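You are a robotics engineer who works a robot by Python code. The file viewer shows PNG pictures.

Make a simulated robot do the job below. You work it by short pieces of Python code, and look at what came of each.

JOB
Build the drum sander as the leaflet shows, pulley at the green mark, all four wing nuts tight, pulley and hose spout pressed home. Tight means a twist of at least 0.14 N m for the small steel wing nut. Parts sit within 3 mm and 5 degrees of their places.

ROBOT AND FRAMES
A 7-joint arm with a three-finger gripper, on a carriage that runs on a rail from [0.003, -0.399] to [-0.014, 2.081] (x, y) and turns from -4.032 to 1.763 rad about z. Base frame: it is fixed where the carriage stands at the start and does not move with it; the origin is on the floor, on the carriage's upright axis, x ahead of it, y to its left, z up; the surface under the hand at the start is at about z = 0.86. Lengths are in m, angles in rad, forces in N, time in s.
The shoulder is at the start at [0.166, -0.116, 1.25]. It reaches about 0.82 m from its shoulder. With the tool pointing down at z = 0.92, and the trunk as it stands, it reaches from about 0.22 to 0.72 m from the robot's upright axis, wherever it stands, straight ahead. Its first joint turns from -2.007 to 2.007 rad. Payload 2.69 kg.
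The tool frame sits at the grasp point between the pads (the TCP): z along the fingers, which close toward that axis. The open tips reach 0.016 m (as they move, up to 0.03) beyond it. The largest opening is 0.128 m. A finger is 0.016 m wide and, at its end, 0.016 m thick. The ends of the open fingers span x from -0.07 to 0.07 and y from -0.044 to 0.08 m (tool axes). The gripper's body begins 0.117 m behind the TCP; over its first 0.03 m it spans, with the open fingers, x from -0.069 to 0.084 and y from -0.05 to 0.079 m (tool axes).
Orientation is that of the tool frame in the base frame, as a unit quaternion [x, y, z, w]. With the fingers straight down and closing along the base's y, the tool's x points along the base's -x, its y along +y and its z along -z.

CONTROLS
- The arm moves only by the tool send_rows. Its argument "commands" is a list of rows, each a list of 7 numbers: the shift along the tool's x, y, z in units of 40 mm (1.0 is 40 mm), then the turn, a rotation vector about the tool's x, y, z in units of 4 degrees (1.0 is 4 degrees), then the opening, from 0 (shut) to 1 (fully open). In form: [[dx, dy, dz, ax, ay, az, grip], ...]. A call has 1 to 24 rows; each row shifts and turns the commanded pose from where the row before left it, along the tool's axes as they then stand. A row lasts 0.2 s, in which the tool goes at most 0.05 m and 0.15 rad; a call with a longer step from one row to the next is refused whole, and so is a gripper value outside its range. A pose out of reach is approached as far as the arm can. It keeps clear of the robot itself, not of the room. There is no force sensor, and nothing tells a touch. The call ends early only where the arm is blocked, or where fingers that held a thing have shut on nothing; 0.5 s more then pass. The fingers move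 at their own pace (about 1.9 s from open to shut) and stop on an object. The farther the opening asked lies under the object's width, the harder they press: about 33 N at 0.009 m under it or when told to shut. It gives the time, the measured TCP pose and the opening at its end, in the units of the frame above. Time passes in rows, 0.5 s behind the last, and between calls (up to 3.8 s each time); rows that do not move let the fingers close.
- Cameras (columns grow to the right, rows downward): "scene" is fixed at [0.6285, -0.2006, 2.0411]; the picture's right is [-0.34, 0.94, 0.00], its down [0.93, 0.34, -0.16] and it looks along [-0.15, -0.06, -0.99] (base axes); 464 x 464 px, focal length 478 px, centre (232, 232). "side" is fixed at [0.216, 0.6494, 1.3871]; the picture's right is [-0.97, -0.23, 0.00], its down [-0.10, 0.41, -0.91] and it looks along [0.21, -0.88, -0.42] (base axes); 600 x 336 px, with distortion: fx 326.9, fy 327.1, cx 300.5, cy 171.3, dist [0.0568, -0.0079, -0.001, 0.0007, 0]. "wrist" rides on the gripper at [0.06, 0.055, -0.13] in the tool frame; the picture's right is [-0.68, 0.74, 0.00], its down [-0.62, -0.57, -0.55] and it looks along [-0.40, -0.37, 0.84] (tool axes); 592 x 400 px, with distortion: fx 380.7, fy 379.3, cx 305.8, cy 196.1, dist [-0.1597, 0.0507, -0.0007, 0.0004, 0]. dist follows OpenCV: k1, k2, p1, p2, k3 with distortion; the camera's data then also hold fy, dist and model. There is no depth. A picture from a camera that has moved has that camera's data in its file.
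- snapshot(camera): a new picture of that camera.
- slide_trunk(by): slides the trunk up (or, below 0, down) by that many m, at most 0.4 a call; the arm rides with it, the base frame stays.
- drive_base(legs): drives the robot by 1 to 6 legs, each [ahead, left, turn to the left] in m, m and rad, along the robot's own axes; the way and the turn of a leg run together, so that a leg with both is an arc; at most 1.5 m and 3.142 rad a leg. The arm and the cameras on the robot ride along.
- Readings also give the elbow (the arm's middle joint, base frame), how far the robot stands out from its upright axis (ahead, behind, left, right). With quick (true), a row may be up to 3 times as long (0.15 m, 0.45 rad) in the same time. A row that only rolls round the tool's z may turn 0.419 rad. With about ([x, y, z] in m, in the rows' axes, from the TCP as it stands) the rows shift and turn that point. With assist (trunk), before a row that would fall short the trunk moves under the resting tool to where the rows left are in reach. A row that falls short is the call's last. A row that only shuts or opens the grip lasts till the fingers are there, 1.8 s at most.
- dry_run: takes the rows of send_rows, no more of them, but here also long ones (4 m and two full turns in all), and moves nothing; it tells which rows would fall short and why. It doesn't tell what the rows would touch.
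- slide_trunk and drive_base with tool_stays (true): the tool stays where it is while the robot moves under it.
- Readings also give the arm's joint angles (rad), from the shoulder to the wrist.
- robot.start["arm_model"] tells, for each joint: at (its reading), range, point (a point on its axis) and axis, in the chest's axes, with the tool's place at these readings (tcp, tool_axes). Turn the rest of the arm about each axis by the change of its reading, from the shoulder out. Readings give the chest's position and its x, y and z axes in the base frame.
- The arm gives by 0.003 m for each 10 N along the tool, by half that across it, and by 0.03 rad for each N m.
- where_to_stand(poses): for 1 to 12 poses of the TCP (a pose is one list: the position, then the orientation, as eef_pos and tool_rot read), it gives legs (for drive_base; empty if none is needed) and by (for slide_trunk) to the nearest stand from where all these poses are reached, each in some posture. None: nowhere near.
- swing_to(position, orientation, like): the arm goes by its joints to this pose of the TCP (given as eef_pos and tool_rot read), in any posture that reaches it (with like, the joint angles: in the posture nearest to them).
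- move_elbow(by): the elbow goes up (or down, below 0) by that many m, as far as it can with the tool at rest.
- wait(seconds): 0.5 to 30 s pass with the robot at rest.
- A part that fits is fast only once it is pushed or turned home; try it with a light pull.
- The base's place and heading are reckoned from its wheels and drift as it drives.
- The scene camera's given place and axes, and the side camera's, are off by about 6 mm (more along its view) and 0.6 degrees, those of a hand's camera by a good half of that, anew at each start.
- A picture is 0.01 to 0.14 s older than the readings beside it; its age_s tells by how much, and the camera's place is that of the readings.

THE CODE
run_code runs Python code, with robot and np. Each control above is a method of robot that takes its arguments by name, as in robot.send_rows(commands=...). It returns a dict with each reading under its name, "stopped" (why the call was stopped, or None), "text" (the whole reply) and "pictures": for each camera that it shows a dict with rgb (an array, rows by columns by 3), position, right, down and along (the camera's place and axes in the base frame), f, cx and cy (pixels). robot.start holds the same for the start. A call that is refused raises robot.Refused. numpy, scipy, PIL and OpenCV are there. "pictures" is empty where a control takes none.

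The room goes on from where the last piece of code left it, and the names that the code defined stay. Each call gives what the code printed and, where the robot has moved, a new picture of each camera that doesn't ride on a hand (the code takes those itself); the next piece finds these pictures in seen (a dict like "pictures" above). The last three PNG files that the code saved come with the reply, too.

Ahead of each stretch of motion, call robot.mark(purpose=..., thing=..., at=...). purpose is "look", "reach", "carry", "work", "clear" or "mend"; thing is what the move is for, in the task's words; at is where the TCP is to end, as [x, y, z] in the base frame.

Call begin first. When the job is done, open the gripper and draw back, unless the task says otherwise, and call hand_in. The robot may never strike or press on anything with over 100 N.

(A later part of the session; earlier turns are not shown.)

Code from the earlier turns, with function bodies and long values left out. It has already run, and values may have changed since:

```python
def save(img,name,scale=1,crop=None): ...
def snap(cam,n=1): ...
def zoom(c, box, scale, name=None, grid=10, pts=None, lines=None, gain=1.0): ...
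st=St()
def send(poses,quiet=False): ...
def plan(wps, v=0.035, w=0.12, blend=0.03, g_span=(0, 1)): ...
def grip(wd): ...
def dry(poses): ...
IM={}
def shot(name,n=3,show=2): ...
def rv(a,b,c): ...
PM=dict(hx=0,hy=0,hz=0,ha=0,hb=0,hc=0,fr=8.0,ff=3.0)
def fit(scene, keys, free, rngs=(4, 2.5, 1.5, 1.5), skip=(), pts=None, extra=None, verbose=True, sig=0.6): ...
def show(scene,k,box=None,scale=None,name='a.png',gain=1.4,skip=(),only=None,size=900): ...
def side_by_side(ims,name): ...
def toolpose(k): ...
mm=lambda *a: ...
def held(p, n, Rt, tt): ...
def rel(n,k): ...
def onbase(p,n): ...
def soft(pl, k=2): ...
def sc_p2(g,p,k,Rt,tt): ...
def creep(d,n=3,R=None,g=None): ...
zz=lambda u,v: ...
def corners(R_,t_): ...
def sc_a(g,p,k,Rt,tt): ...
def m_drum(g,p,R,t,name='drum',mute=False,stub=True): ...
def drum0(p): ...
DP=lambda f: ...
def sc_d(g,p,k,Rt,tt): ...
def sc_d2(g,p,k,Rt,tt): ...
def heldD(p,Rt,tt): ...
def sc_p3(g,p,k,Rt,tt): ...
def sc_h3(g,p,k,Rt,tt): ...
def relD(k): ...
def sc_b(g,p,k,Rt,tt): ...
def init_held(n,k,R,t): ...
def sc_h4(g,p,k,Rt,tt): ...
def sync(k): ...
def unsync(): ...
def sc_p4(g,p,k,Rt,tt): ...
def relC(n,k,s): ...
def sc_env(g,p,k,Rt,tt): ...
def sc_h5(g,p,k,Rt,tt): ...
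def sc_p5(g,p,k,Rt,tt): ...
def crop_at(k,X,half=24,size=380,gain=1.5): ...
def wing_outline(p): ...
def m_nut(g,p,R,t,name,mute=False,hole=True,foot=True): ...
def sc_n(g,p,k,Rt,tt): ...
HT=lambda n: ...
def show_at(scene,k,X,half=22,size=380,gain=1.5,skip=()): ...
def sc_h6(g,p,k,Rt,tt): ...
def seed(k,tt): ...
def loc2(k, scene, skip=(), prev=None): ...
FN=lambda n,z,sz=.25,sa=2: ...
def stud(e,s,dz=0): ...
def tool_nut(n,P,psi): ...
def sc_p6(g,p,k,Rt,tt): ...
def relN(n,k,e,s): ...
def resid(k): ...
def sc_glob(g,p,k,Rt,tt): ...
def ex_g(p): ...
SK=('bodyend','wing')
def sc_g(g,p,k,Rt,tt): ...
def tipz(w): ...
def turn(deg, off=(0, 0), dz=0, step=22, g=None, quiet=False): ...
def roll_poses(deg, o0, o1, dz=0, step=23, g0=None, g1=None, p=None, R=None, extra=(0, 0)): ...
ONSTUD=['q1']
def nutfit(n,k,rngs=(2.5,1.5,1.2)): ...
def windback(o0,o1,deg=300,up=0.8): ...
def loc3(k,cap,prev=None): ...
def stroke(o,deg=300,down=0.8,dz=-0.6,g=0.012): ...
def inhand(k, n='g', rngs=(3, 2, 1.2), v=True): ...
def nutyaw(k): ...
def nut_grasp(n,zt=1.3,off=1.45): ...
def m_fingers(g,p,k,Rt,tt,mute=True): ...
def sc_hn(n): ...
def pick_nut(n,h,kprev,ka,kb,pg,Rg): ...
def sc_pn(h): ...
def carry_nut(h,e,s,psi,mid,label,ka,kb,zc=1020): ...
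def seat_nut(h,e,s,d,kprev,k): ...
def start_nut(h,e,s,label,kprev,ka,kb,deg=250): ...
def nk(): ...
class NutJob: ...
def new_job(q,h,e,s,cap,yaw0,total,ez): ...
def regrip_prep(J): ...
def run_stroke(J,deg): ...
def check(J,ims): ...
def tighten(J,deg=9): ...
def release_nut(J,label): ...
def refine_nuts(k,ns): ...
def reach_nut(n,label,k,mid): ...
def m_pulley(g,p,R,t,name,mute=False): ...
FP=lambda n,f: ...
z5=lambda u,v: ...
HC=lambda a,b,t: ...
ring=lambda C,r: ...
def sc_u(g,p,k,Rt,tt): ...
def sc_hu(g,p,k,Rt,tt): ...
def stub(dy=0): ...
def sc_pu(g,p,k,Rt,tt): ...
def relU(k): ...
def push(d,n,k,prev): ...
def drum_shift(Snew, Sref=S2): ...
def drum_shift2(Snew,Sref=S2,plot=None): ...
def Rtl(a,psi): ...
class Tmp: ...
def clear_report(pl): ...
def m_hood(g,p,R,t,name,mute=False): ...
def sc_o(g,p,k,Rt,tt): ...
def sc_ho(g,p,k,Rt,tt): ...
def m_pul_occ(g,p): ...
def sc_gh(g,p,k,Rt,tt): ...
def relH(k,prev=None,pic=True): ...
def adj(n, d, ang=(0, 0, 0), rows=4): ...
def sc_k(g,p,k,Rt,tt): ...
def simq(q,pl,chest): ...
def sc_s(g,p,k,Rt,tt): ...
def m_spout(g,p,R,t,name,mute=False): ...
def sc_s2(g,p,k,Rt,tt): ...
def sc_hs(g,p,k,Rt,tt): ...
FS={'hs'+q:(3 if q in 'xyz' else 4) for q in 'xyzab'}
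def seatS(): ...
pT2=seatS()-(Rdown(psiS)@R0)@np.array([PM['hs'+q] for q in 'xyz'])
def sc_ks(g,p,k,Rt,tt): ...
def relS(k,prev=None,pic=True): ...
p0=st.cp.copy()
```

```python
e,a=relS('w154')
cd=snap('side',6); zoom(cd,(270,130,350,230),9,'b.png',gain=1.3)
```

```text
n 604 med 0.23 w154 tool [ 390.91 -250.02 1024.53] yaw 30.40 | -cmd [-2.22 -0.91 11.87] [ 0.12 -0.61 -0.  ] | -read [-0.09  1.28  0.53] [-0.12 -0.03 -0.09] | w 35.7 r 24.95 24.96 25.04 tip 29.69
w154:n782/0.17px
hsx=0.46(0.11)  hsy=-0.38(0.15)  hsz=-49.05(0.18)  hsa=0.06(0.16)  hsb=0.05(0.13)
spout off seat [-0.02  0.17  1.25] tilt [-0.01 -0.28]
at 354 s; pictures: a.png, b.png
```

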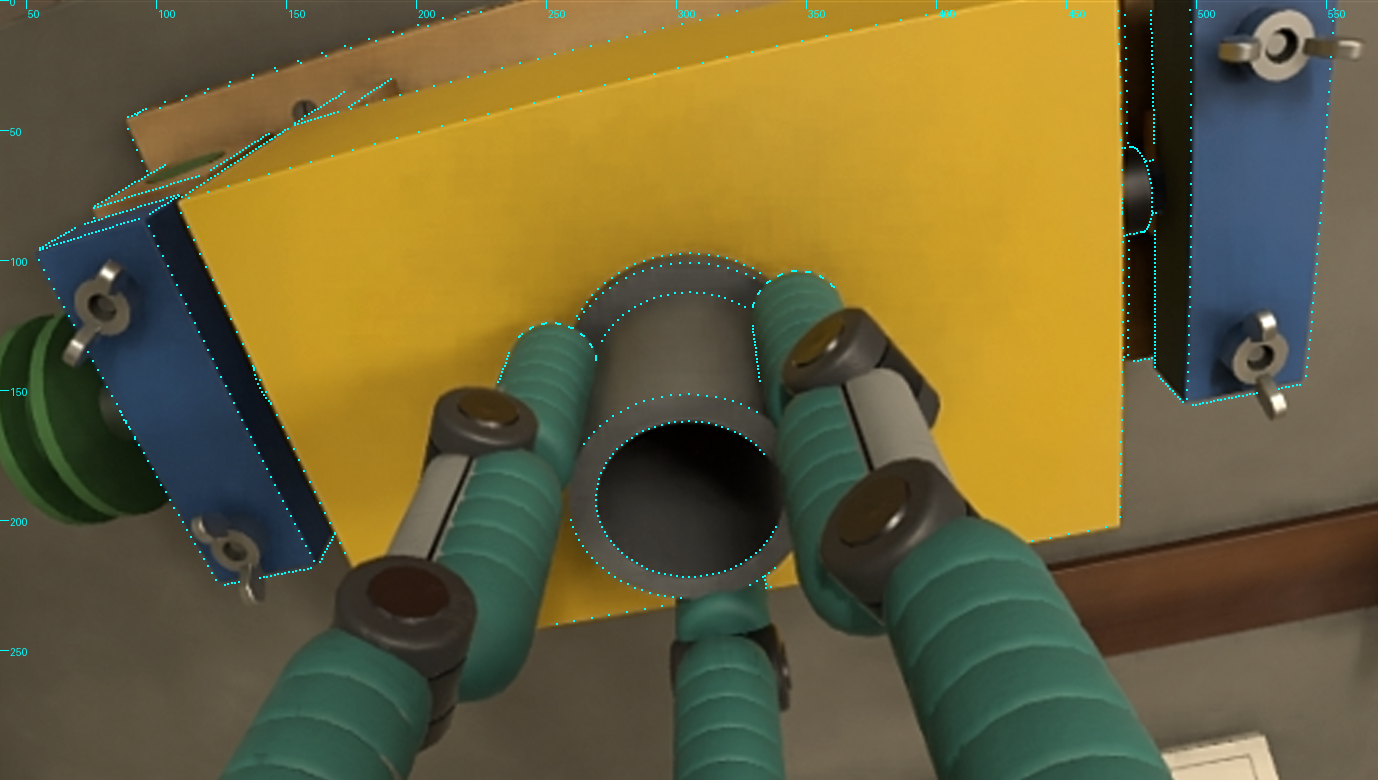

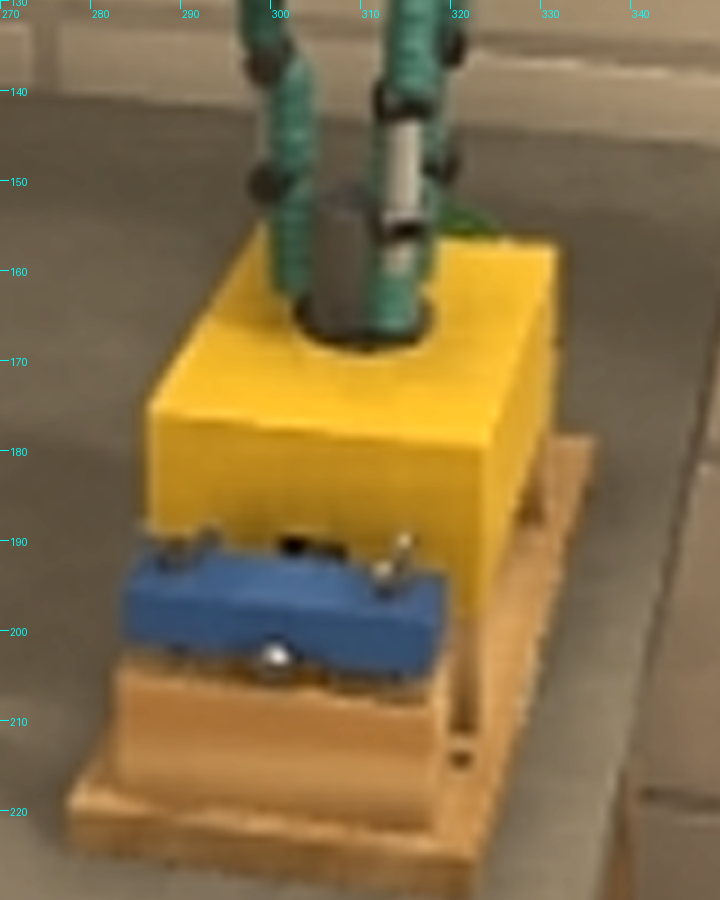

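```python
creep((0,0,15.0),5)
shot('w155',show=0)
def hoodlift(k,prev):
    sv={n:PM[n] for n in PM if n.startswith('p7')}
    loc2(k,sc_ks,skip=SK+('hs.','p7.'),prev=prev)
    fit(sc_ks,[k],{**FS,**{'p7'+q:3 for q in 'xyzabc'}},rngs=(5,4,2.5,1.5,1.2),verbose=('hs','p7'),skip=SK)
    tt,Rt=toolpose(k); Rw,tw=held(PM,'hs',Rt,tt); print('spout vs hood',np.round(tw-seatS(),2))
    im=show(sc_ks,k,(40,0,570,300),2.6,'a.png',gain=1.1); PM.update(sv)
hoodlift('w154','w153'); hoodlift('w155',None)
d=np.abs(IM['w155']['rgb'].astype(int)-IM['w154']['rgb'].astype(int)); save(np.clip(d*4,0,255).astype(np.uint8),'b.png',2)
```

```text
t 355.3 stop None pos [ 392.6 -250.6 1025.8] yaw 30.4 err mm [-0.5 -1.5 -1.9] deg [-0.02 -0.06 -0.02] w 35.7 q [0.78, -1.597, 0.18, 1.696, -0.44, 1.508, -0.155] chest z 1.0669
n 439 med 0.30 w154 tool [ 390.48 -250.   1024.62] yaw 30.38 | -cmd [-2.65 -0.9  11.96] [ 0.13 -0.84 -0.02] | -read [-0.52  1.3   0.62] [-0.11 -0.25 -0.11] | w 35.7 r 24.95 24.95 25.04 tip 29.69
w154:n772/0.15px
hsx=0.46(0.11)  hsy=-0.38(0.15)  hsz=-49.05(0.18)  hsa=0.06(0.16)  hsb=0.05(0.13)  p7x=0.36(0.08)  p7y=0.64(0.09)  p7z=62.42(0.09)  p7a=0.12(0.19)  p7b=-0.30(0.07)  p7c=-90.06(0.05)
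spout vs hood [-0.01  0.22  1.16]
n 450 med 0.27 w155 tool [ 391.54 -249.58 1026.38] yaw 30.29 | -cmd [-1.59 -0.47 -1.28] [-0.03 -0.17 -0.11] | -read [-1.06  1.02  0.58] [-0.01 -0.11 -0.09] | w 35.7 r 24.93 24.94 25.05 tip 29.73
w155:n773/0.17px
hsx=0.45(0.11)  hsy=-0.40(0.15)  hsz=-49.03(0.18)  hsa=0.05(0.16)  hsb=0.06(0.13)  p7x=0.22(0.08)  p7y=0.81(0.09)  p7z=64.18(0.09)  p7a=0.03(0.19)  p7b=0.37(0.07)  p7c=-90.17(0.05)
spout vs hood [0.01 0.23 1.18]
at 355 s; pictures: scene, side, a.png, b.png
```

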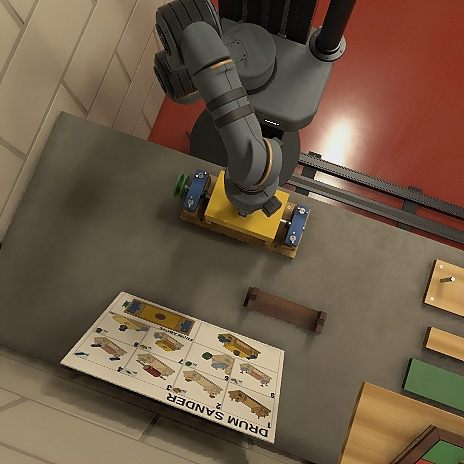

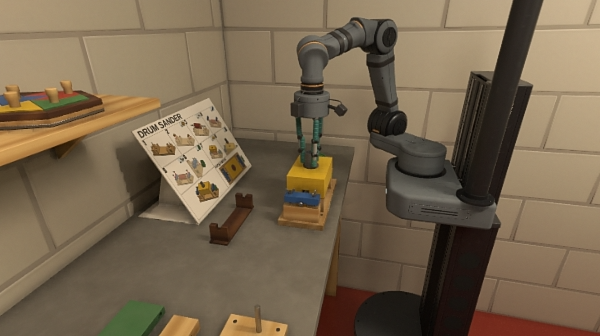

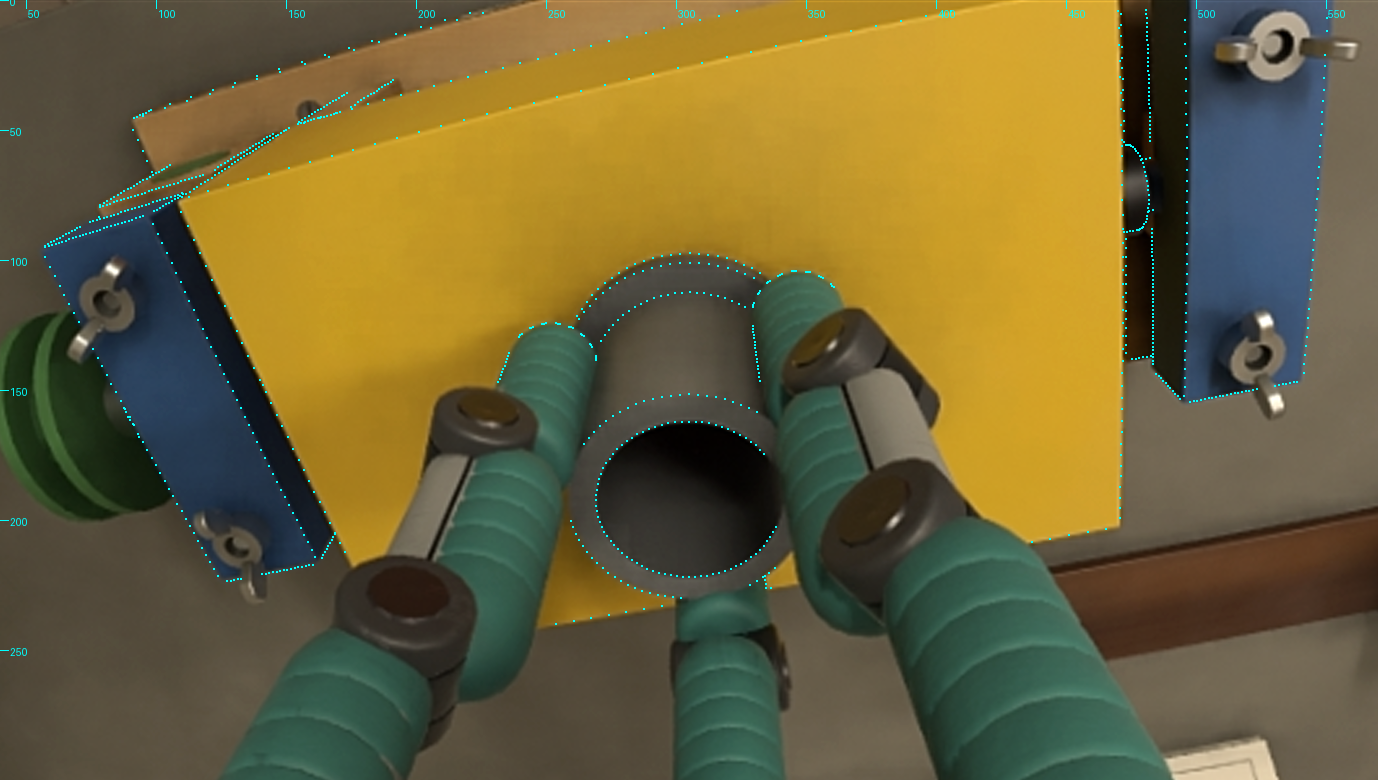

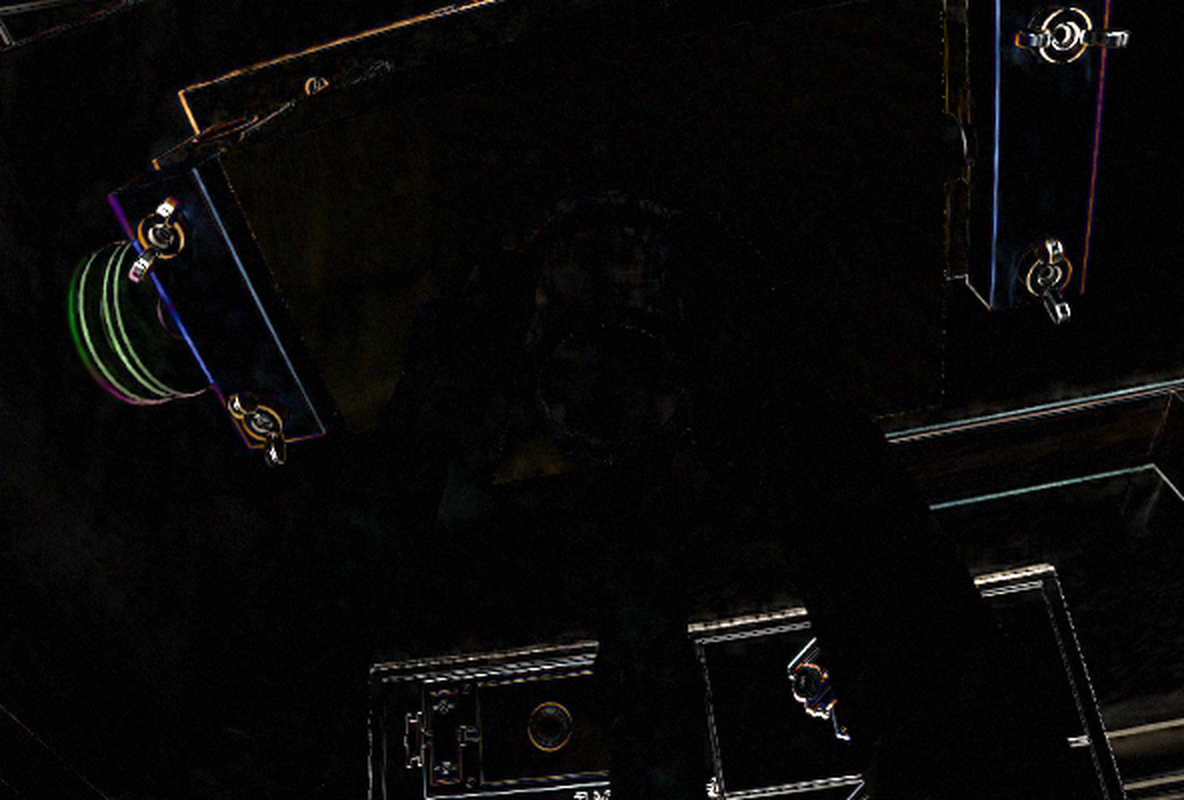

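```python
creep((0,0,-4.6),3)
shot('w156',show=0); hoodlift('w156','w155')
plE=plan([(st.cp+mm(0,0,75),None,None),(mm(335,-255,1135),None,None)],v=.028,blend=.02)
r=dry(plE)
```

```text
t 356.0 stop None pos [ 391.9 -251.8 1023.9] yaw 30.5 err mm [-1.2 -2.7  0.8] deg [ 0.24 -0.58  0.09] w 35.7 q [0.787, -1.602, 0.18, 1.705, -0.435, 1.489, -0.147] chest z 1.0667
n 472 med 0.31 w156 tool [ 391.49 -250.64 1024.81] yaw 30.29 | -cmd [-1.65 -1.54  1.75] [ 0.13 -0.56 -0.11] | -read [-0.41  1.16  0.91] [-0.11  0.03 -0.2 ] | w 35.7 r 24.92 24.92 25.05 tip 29.74
w156:n807/0.17px
hsx=0.44(0.11)  hsy=-0.42(0.14)  hsz=-49.04(0.18)  hsa=0.03(0.16)  hsb=0.06(0.13)  p7x=0.94(0.08)  p7y=0.05(0.09)  p7z=62.61(0.09)  p7a=0.19(0.19)  p7b=-0.10(0.07)  p7c=-90.17(0.05)
spout vs hood [-0.01  0.19  1.17]
every row is in reach
at 356 s; pictures: scene, side, a.png
```

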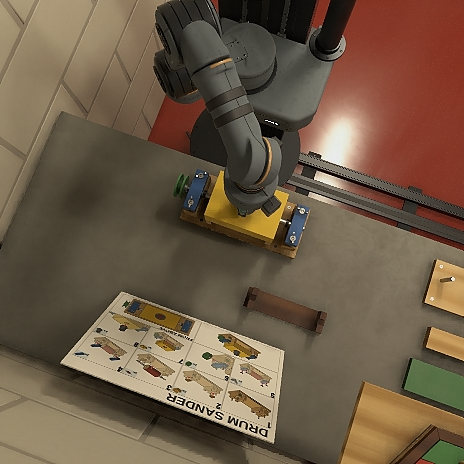

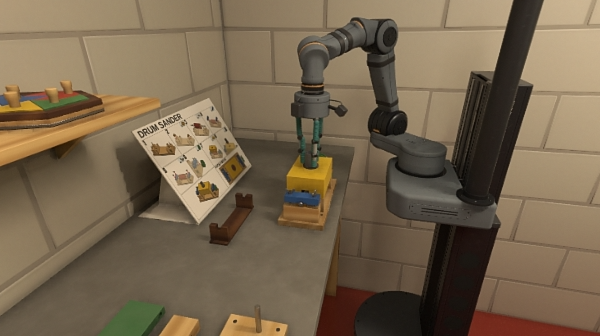

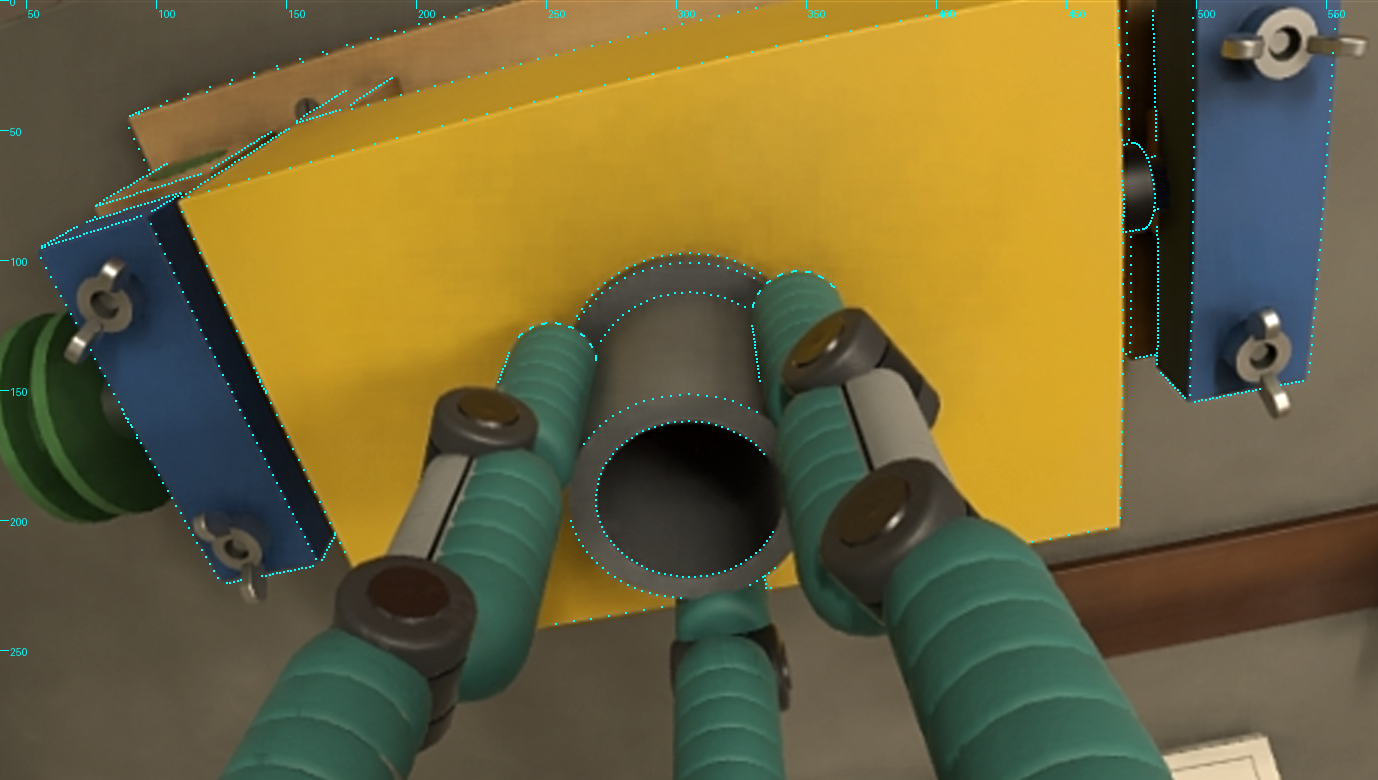

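```python
robot.mark(purpose='clear',thing='hose spout',at=[0.335,-0.255,1.135])
grip(.056)
send(plan([(st.cp+mm(0,0,75),None,.080),(mm(335,-255,1135),None,.105)],v=.026,blend=.02))
shot('w157',n=5)
cs=snap('scene',8); cd=snap('side',8)
side_by_side([zoom(robot.start['pictures']['scene'],(0,0,464,464),1.6,grid=0),zoom(cs,(0,0,464,464),1.6,grid=0)],'a.png')
```

```text
t 356.8 stop None pos [ 393.8 -249.6 1023.1] yaw 30.6 err mm [ 0.7 -0.5  0. ] deg [-0.05  0.05  0.2 ] w 56.2 q [0.782, -1.597, 0.188, 1.7, -0.433, 1.494, -0.152] chest z 1.0665
t 358.8 stop None pos [ 334.2 -256.3 1133.3] yaw 30.7 err mm [-0.8 -1.3 -1.7] deg [-0.07 -0.31  0.34] w 105.0 q [0.599, -1.559, -0.051, 1.518, -0.696, 2.061, -0.269] chest z 1.0665
at 359 s; pictures: scene, side, w_w157.png, a.png
```

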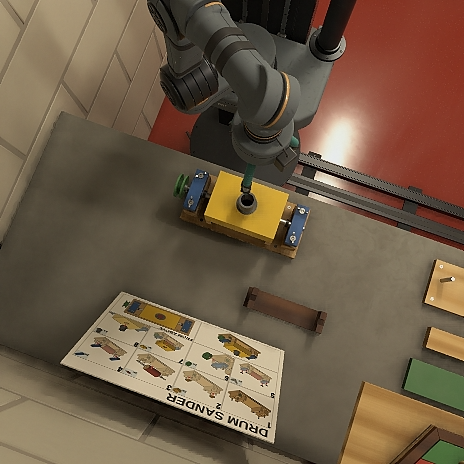

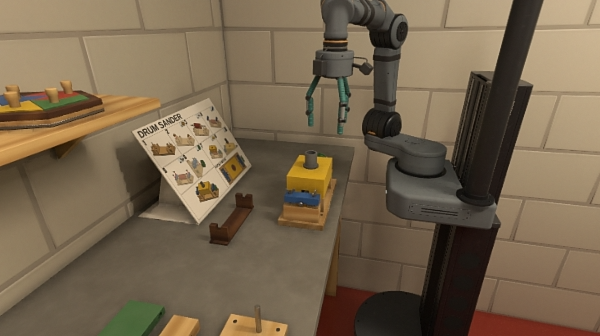

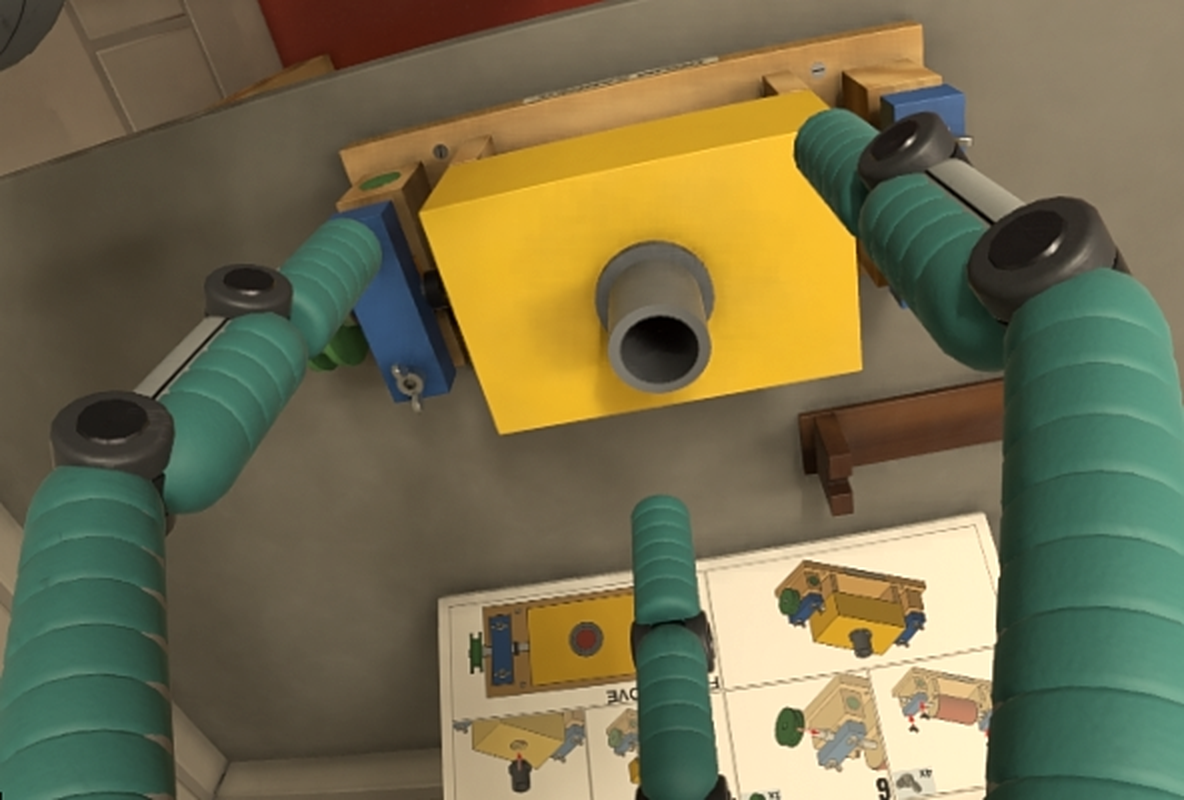

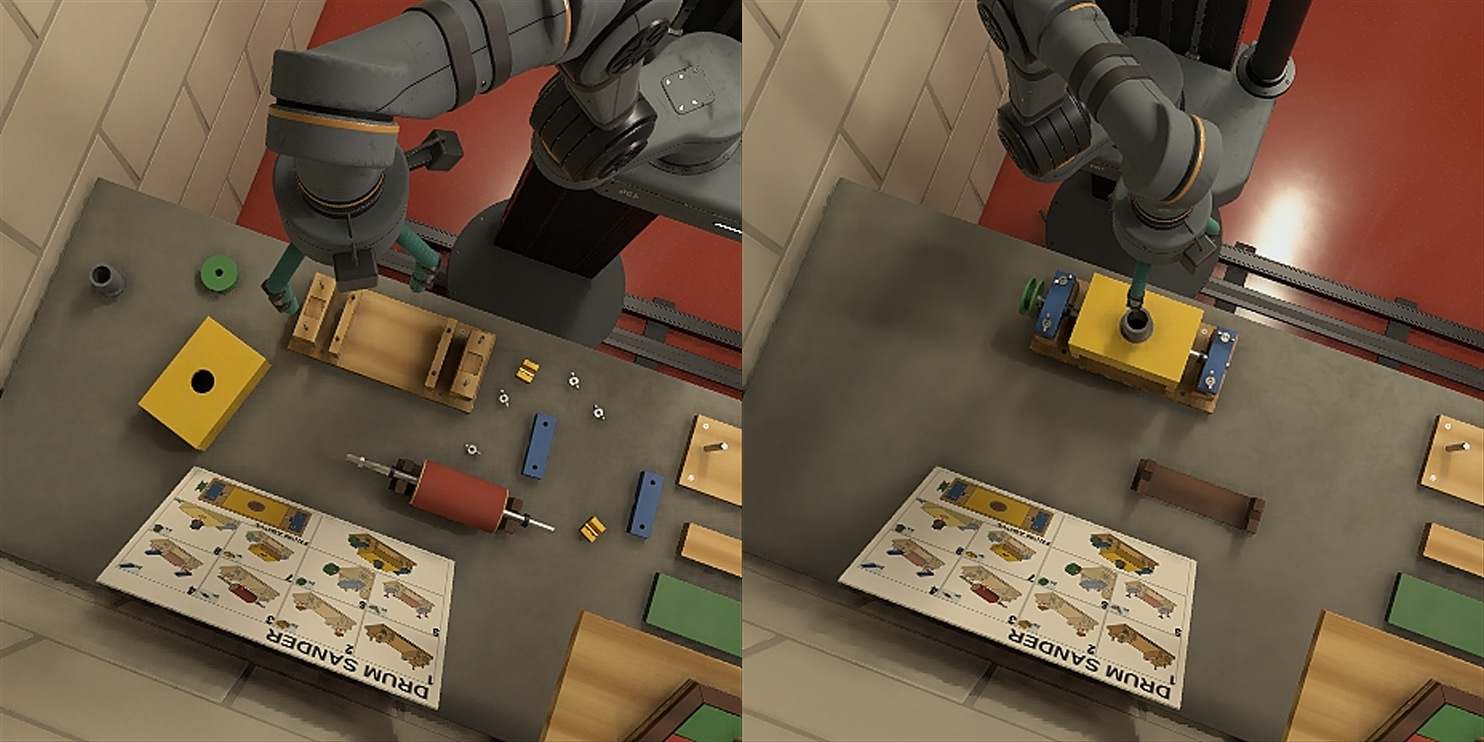

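```python
PM.update({'p8x':.5,'p8y':.3,'p8z':PM['Wh']+PM['oh']-8.,'p8a':0.,'p8b':0.,'p8c':0.})
PM.update({'p6x':0.,'p6y':-155.,'p6z':72.4,'p6a':0.,'p6b':0.,'p6c':0.})
def pul(g,p):
    R,t=onbase(p,'p6'); R=R@rv(90,0,0); g.frame(R,t,'p6',False); r,h,f=p['uR'],p['uh'],p['uf']
    for z in (0,f,h-f,h): g.circ((0,0,z),r,'rim')
    g.ocyl((0,0,h-f),(0,0,h),r); g.ocyl((0,0,0),(0,0,f),r); g.ocyl((0,0,0),(0,0,h),p['ug'])
def sc_fin(g,p,k,Rt,tt):
    sc_g(g,p,k,Rt,tt); pul(g,p); n=int(k[1:])
    if n>=145: m_hood(g,p,*onbase(p,'p7'),'p7',n<157)
    if n>=157: m_spout(g,p,*onbase(p,'p8'),'p8')
    elif n>=149: m_spout(g,p,*held(p,'hs',Rt,tt),'hs',True)
loc2('w157',sc_fin,skip=SK+('p7.','p8.','p6.'))
fit(sc_fin,['w157'],{**{'p7'+q:2 for q in 'xyzabc'},**{'p8'+q:2 for q in 'xyzab'}},verbose=('p7','p8'),skip=SK)
print('nominal hood z',PM['Wh'],'spout z',PM['Wh']+PM['oh']-PM['sf0'])
loc2('w135',sc_fin,skip=SK+('p6.',))
fit(sc_fin,['w135','w145','w149','w150'],{'p6'+q:3 for q in 'xyzac'},verbose=('p6',),skip=SK)
fit(sc_fin,['w149','w150','w156','w157'],{n+q:1.5 for n in ('p4','p5') for q in 'xyzabc'},verbose=('p4','p5'),skip=SK); print('Py',PM['Py'],'Ph',PM['Ph'])
print({k:round(v,2) for k,v in PM.items() if k[:2] in ('p1','p2') and '.' not in k}, {n:round(PM[n+'z'],1) for n in ONSTUD})
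side_by_side([show(sc_fin,'w157',(140,0,500,230),2.6,None,gain=1.2),show(sc_fin,'w149',(50,50,200,220),3.5,None,gain=1.3)],'a.png')
side_by_side([zoom(cs,(165,155,320,270),5,grid=0,gain=1.3),zoom(IM['w149'],(195,305,315,390),6.5,grid=0)],'b.png')
side_by_side([zoom(robot.start['pictures']['side'],(0,0,400,336),1.8,grid=0),zoom(cd,(0,0,400,336),1.8,grid=0)],'c.png')
```

```text
n 524 med 0.22 w157 tool [ 333.91 -255.16 1133.86] yaw 30.56 | -cmd [-1.09 -0.16 -1.14] [-0.07 -0.3   0.16] | -read [-0.29  1.14  0.56] [ 0.    0.01 -0.18] | w 105.0 r 60.33 60.32 60.30 tip 23.08
w157:n971/0.15px
p7x=0.92(0.12)  p7y=0.09(0.16)  p7z=61.94(0.19)  p7a=0.02(0.26)  p7b=-0.19(0.10)  p7c=-89.98(0.10)  p8x=0.44(0.21)  p8y=0.08(0.10)  p8z=115.53(0.44)  p8a=-0.10(0.14)  p8b=-0.14(0.20)
nominal hood z 62.646019024315684 spout z 114.89223528895744
n 551 med 0.24 w135 tool [ 392.   -469.95  968.83] yaw 0.74 | -cmd [-1.   -2.95  0.83] [-0.17 -0.25 -0.12] | -read [-0.3  -1.65  1.03] [ 0.09 -0.14  0.11] | w 72.0 r 43.74 43.80 43.74 tip 28.67
w135:n779/0.25px w145:n732/0.24px w149:n706/0.27px w150:n677/0.28px
p6x=-0.16(0.03)  p6y=-154.95(0.06)  p6z=71.91(0.03)  p6a=-0.52(0.13)  p6c=0.14(0.11)
w149:n706/0.16px w150:n678/0.16px w156:n682/0.19px w157:n970/0.14px
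p4x=-0.47(0.07)  p4y=-125.52(0.11)  p4z=72.17(0.16)  p4a=-0.41(0.16)  p4b=0.02(0.18)  p4c=-0.18(0.11)  p5x=-0.82(0.15)  p5y=125.38(0.14)  p5z=72.88(0.28)  p5a=-0.66(0.15)  p5b=-0.32(0.23)  p5c=0.02(0.11)
Py 125 Ph 62.69899845728135
{'p1x': 0.36, 'p1y': 125.03, 'p1z': 56.84, 'p1a': -0.56, 'p1b': -0.52, 'p1c': 1.28, 'p2x': 0.8, 'p2y': -125.57, 'p2z': 56.43, 'p2a': 0.4, 'p2b': -0.82, 'p2c': -0.23} {'q1': 93.7, 'q2': 93.3, 'q3': 92.9, 'q4': 93.0}
at 359 s; pictures: a.png, b.png, c.png
```

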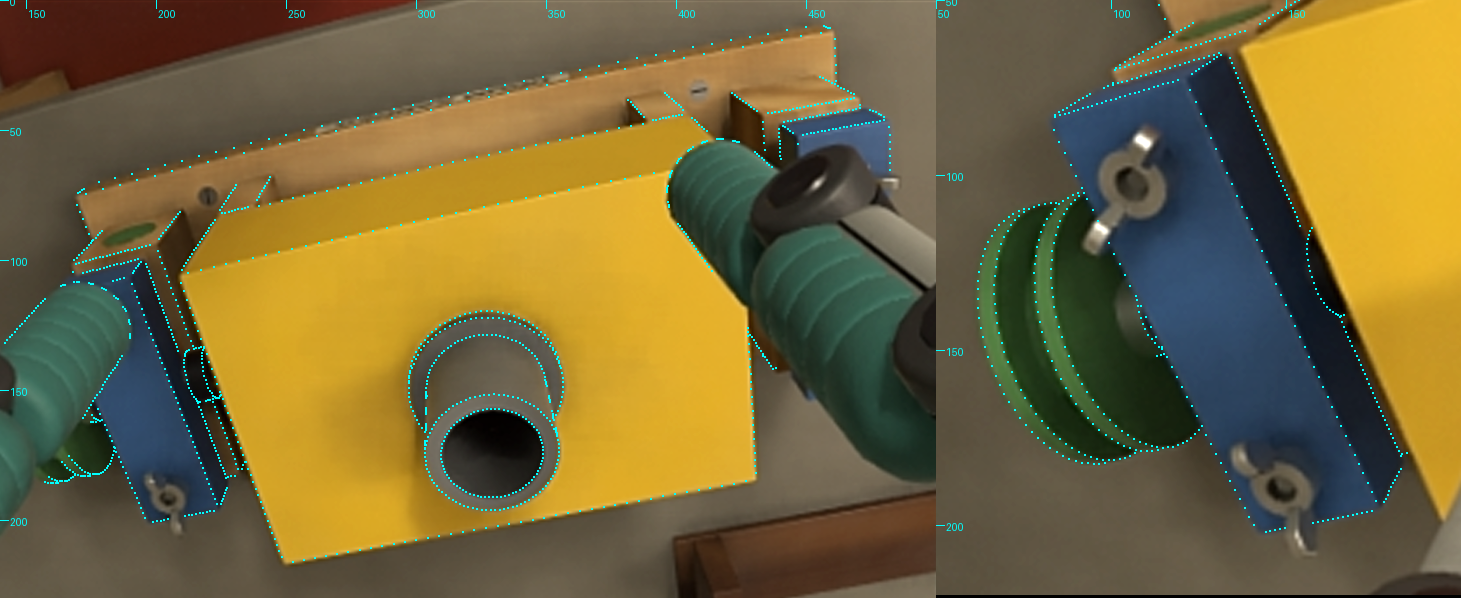

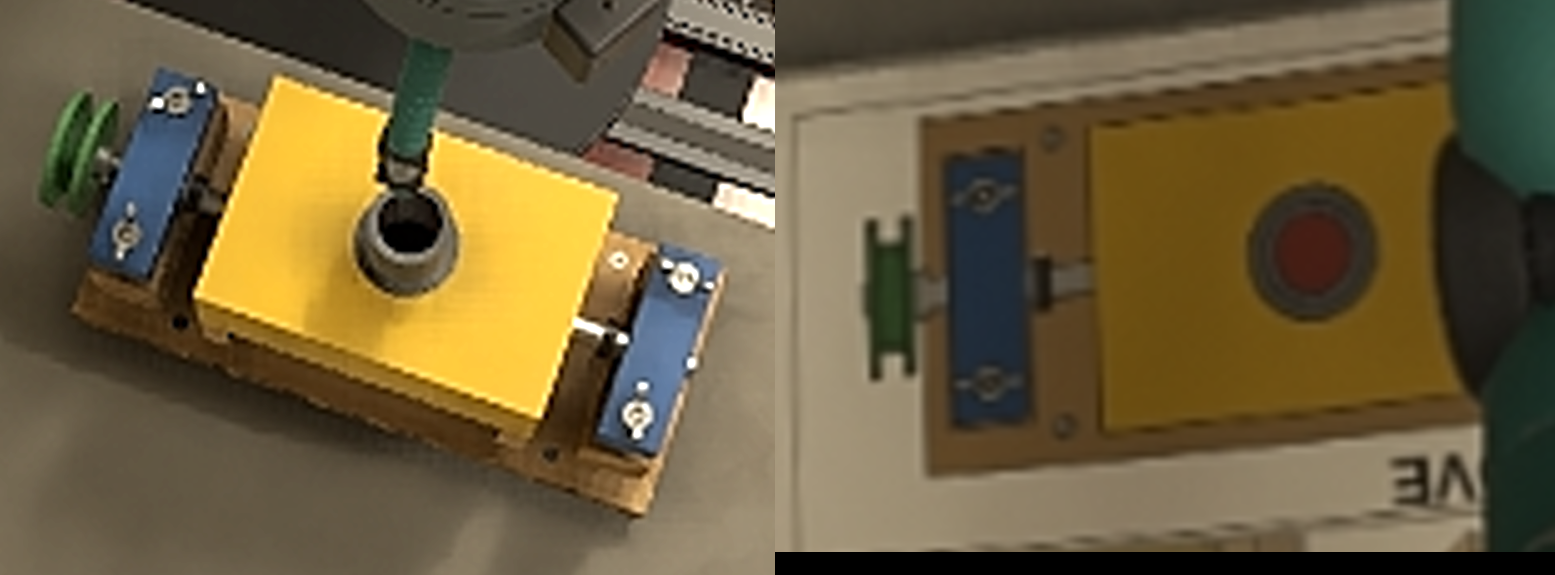

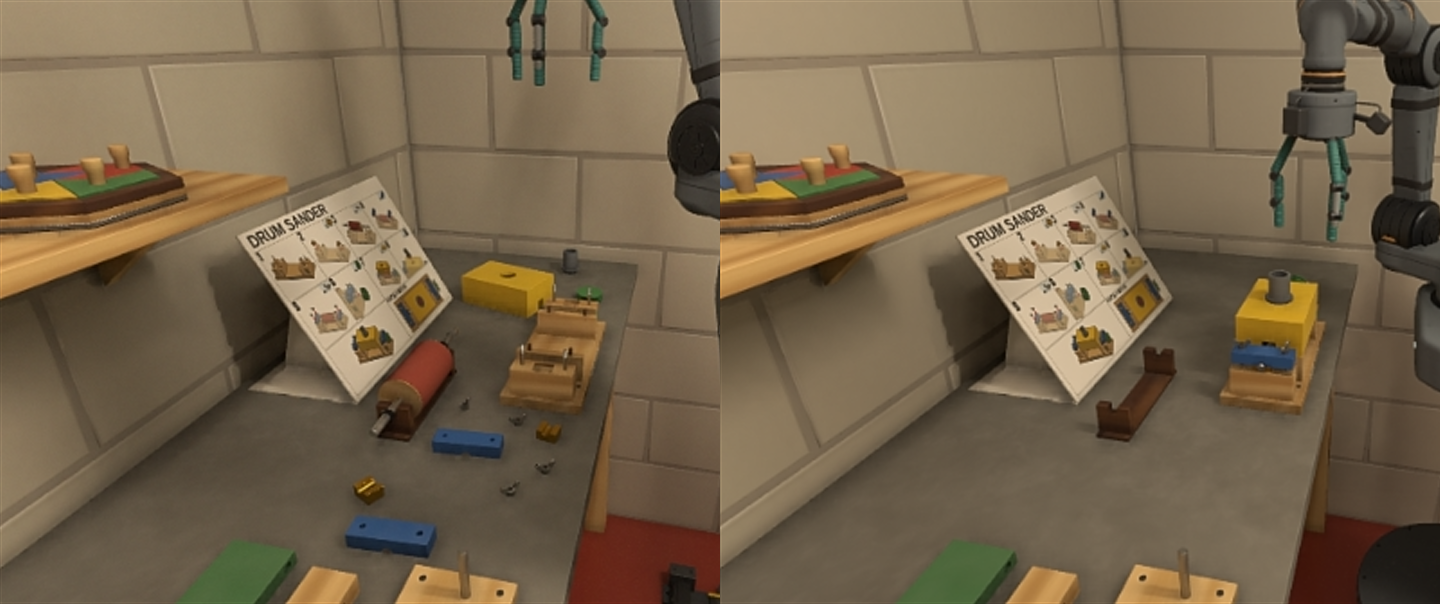

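Request:
hand_in()

```text
Handed in.
```

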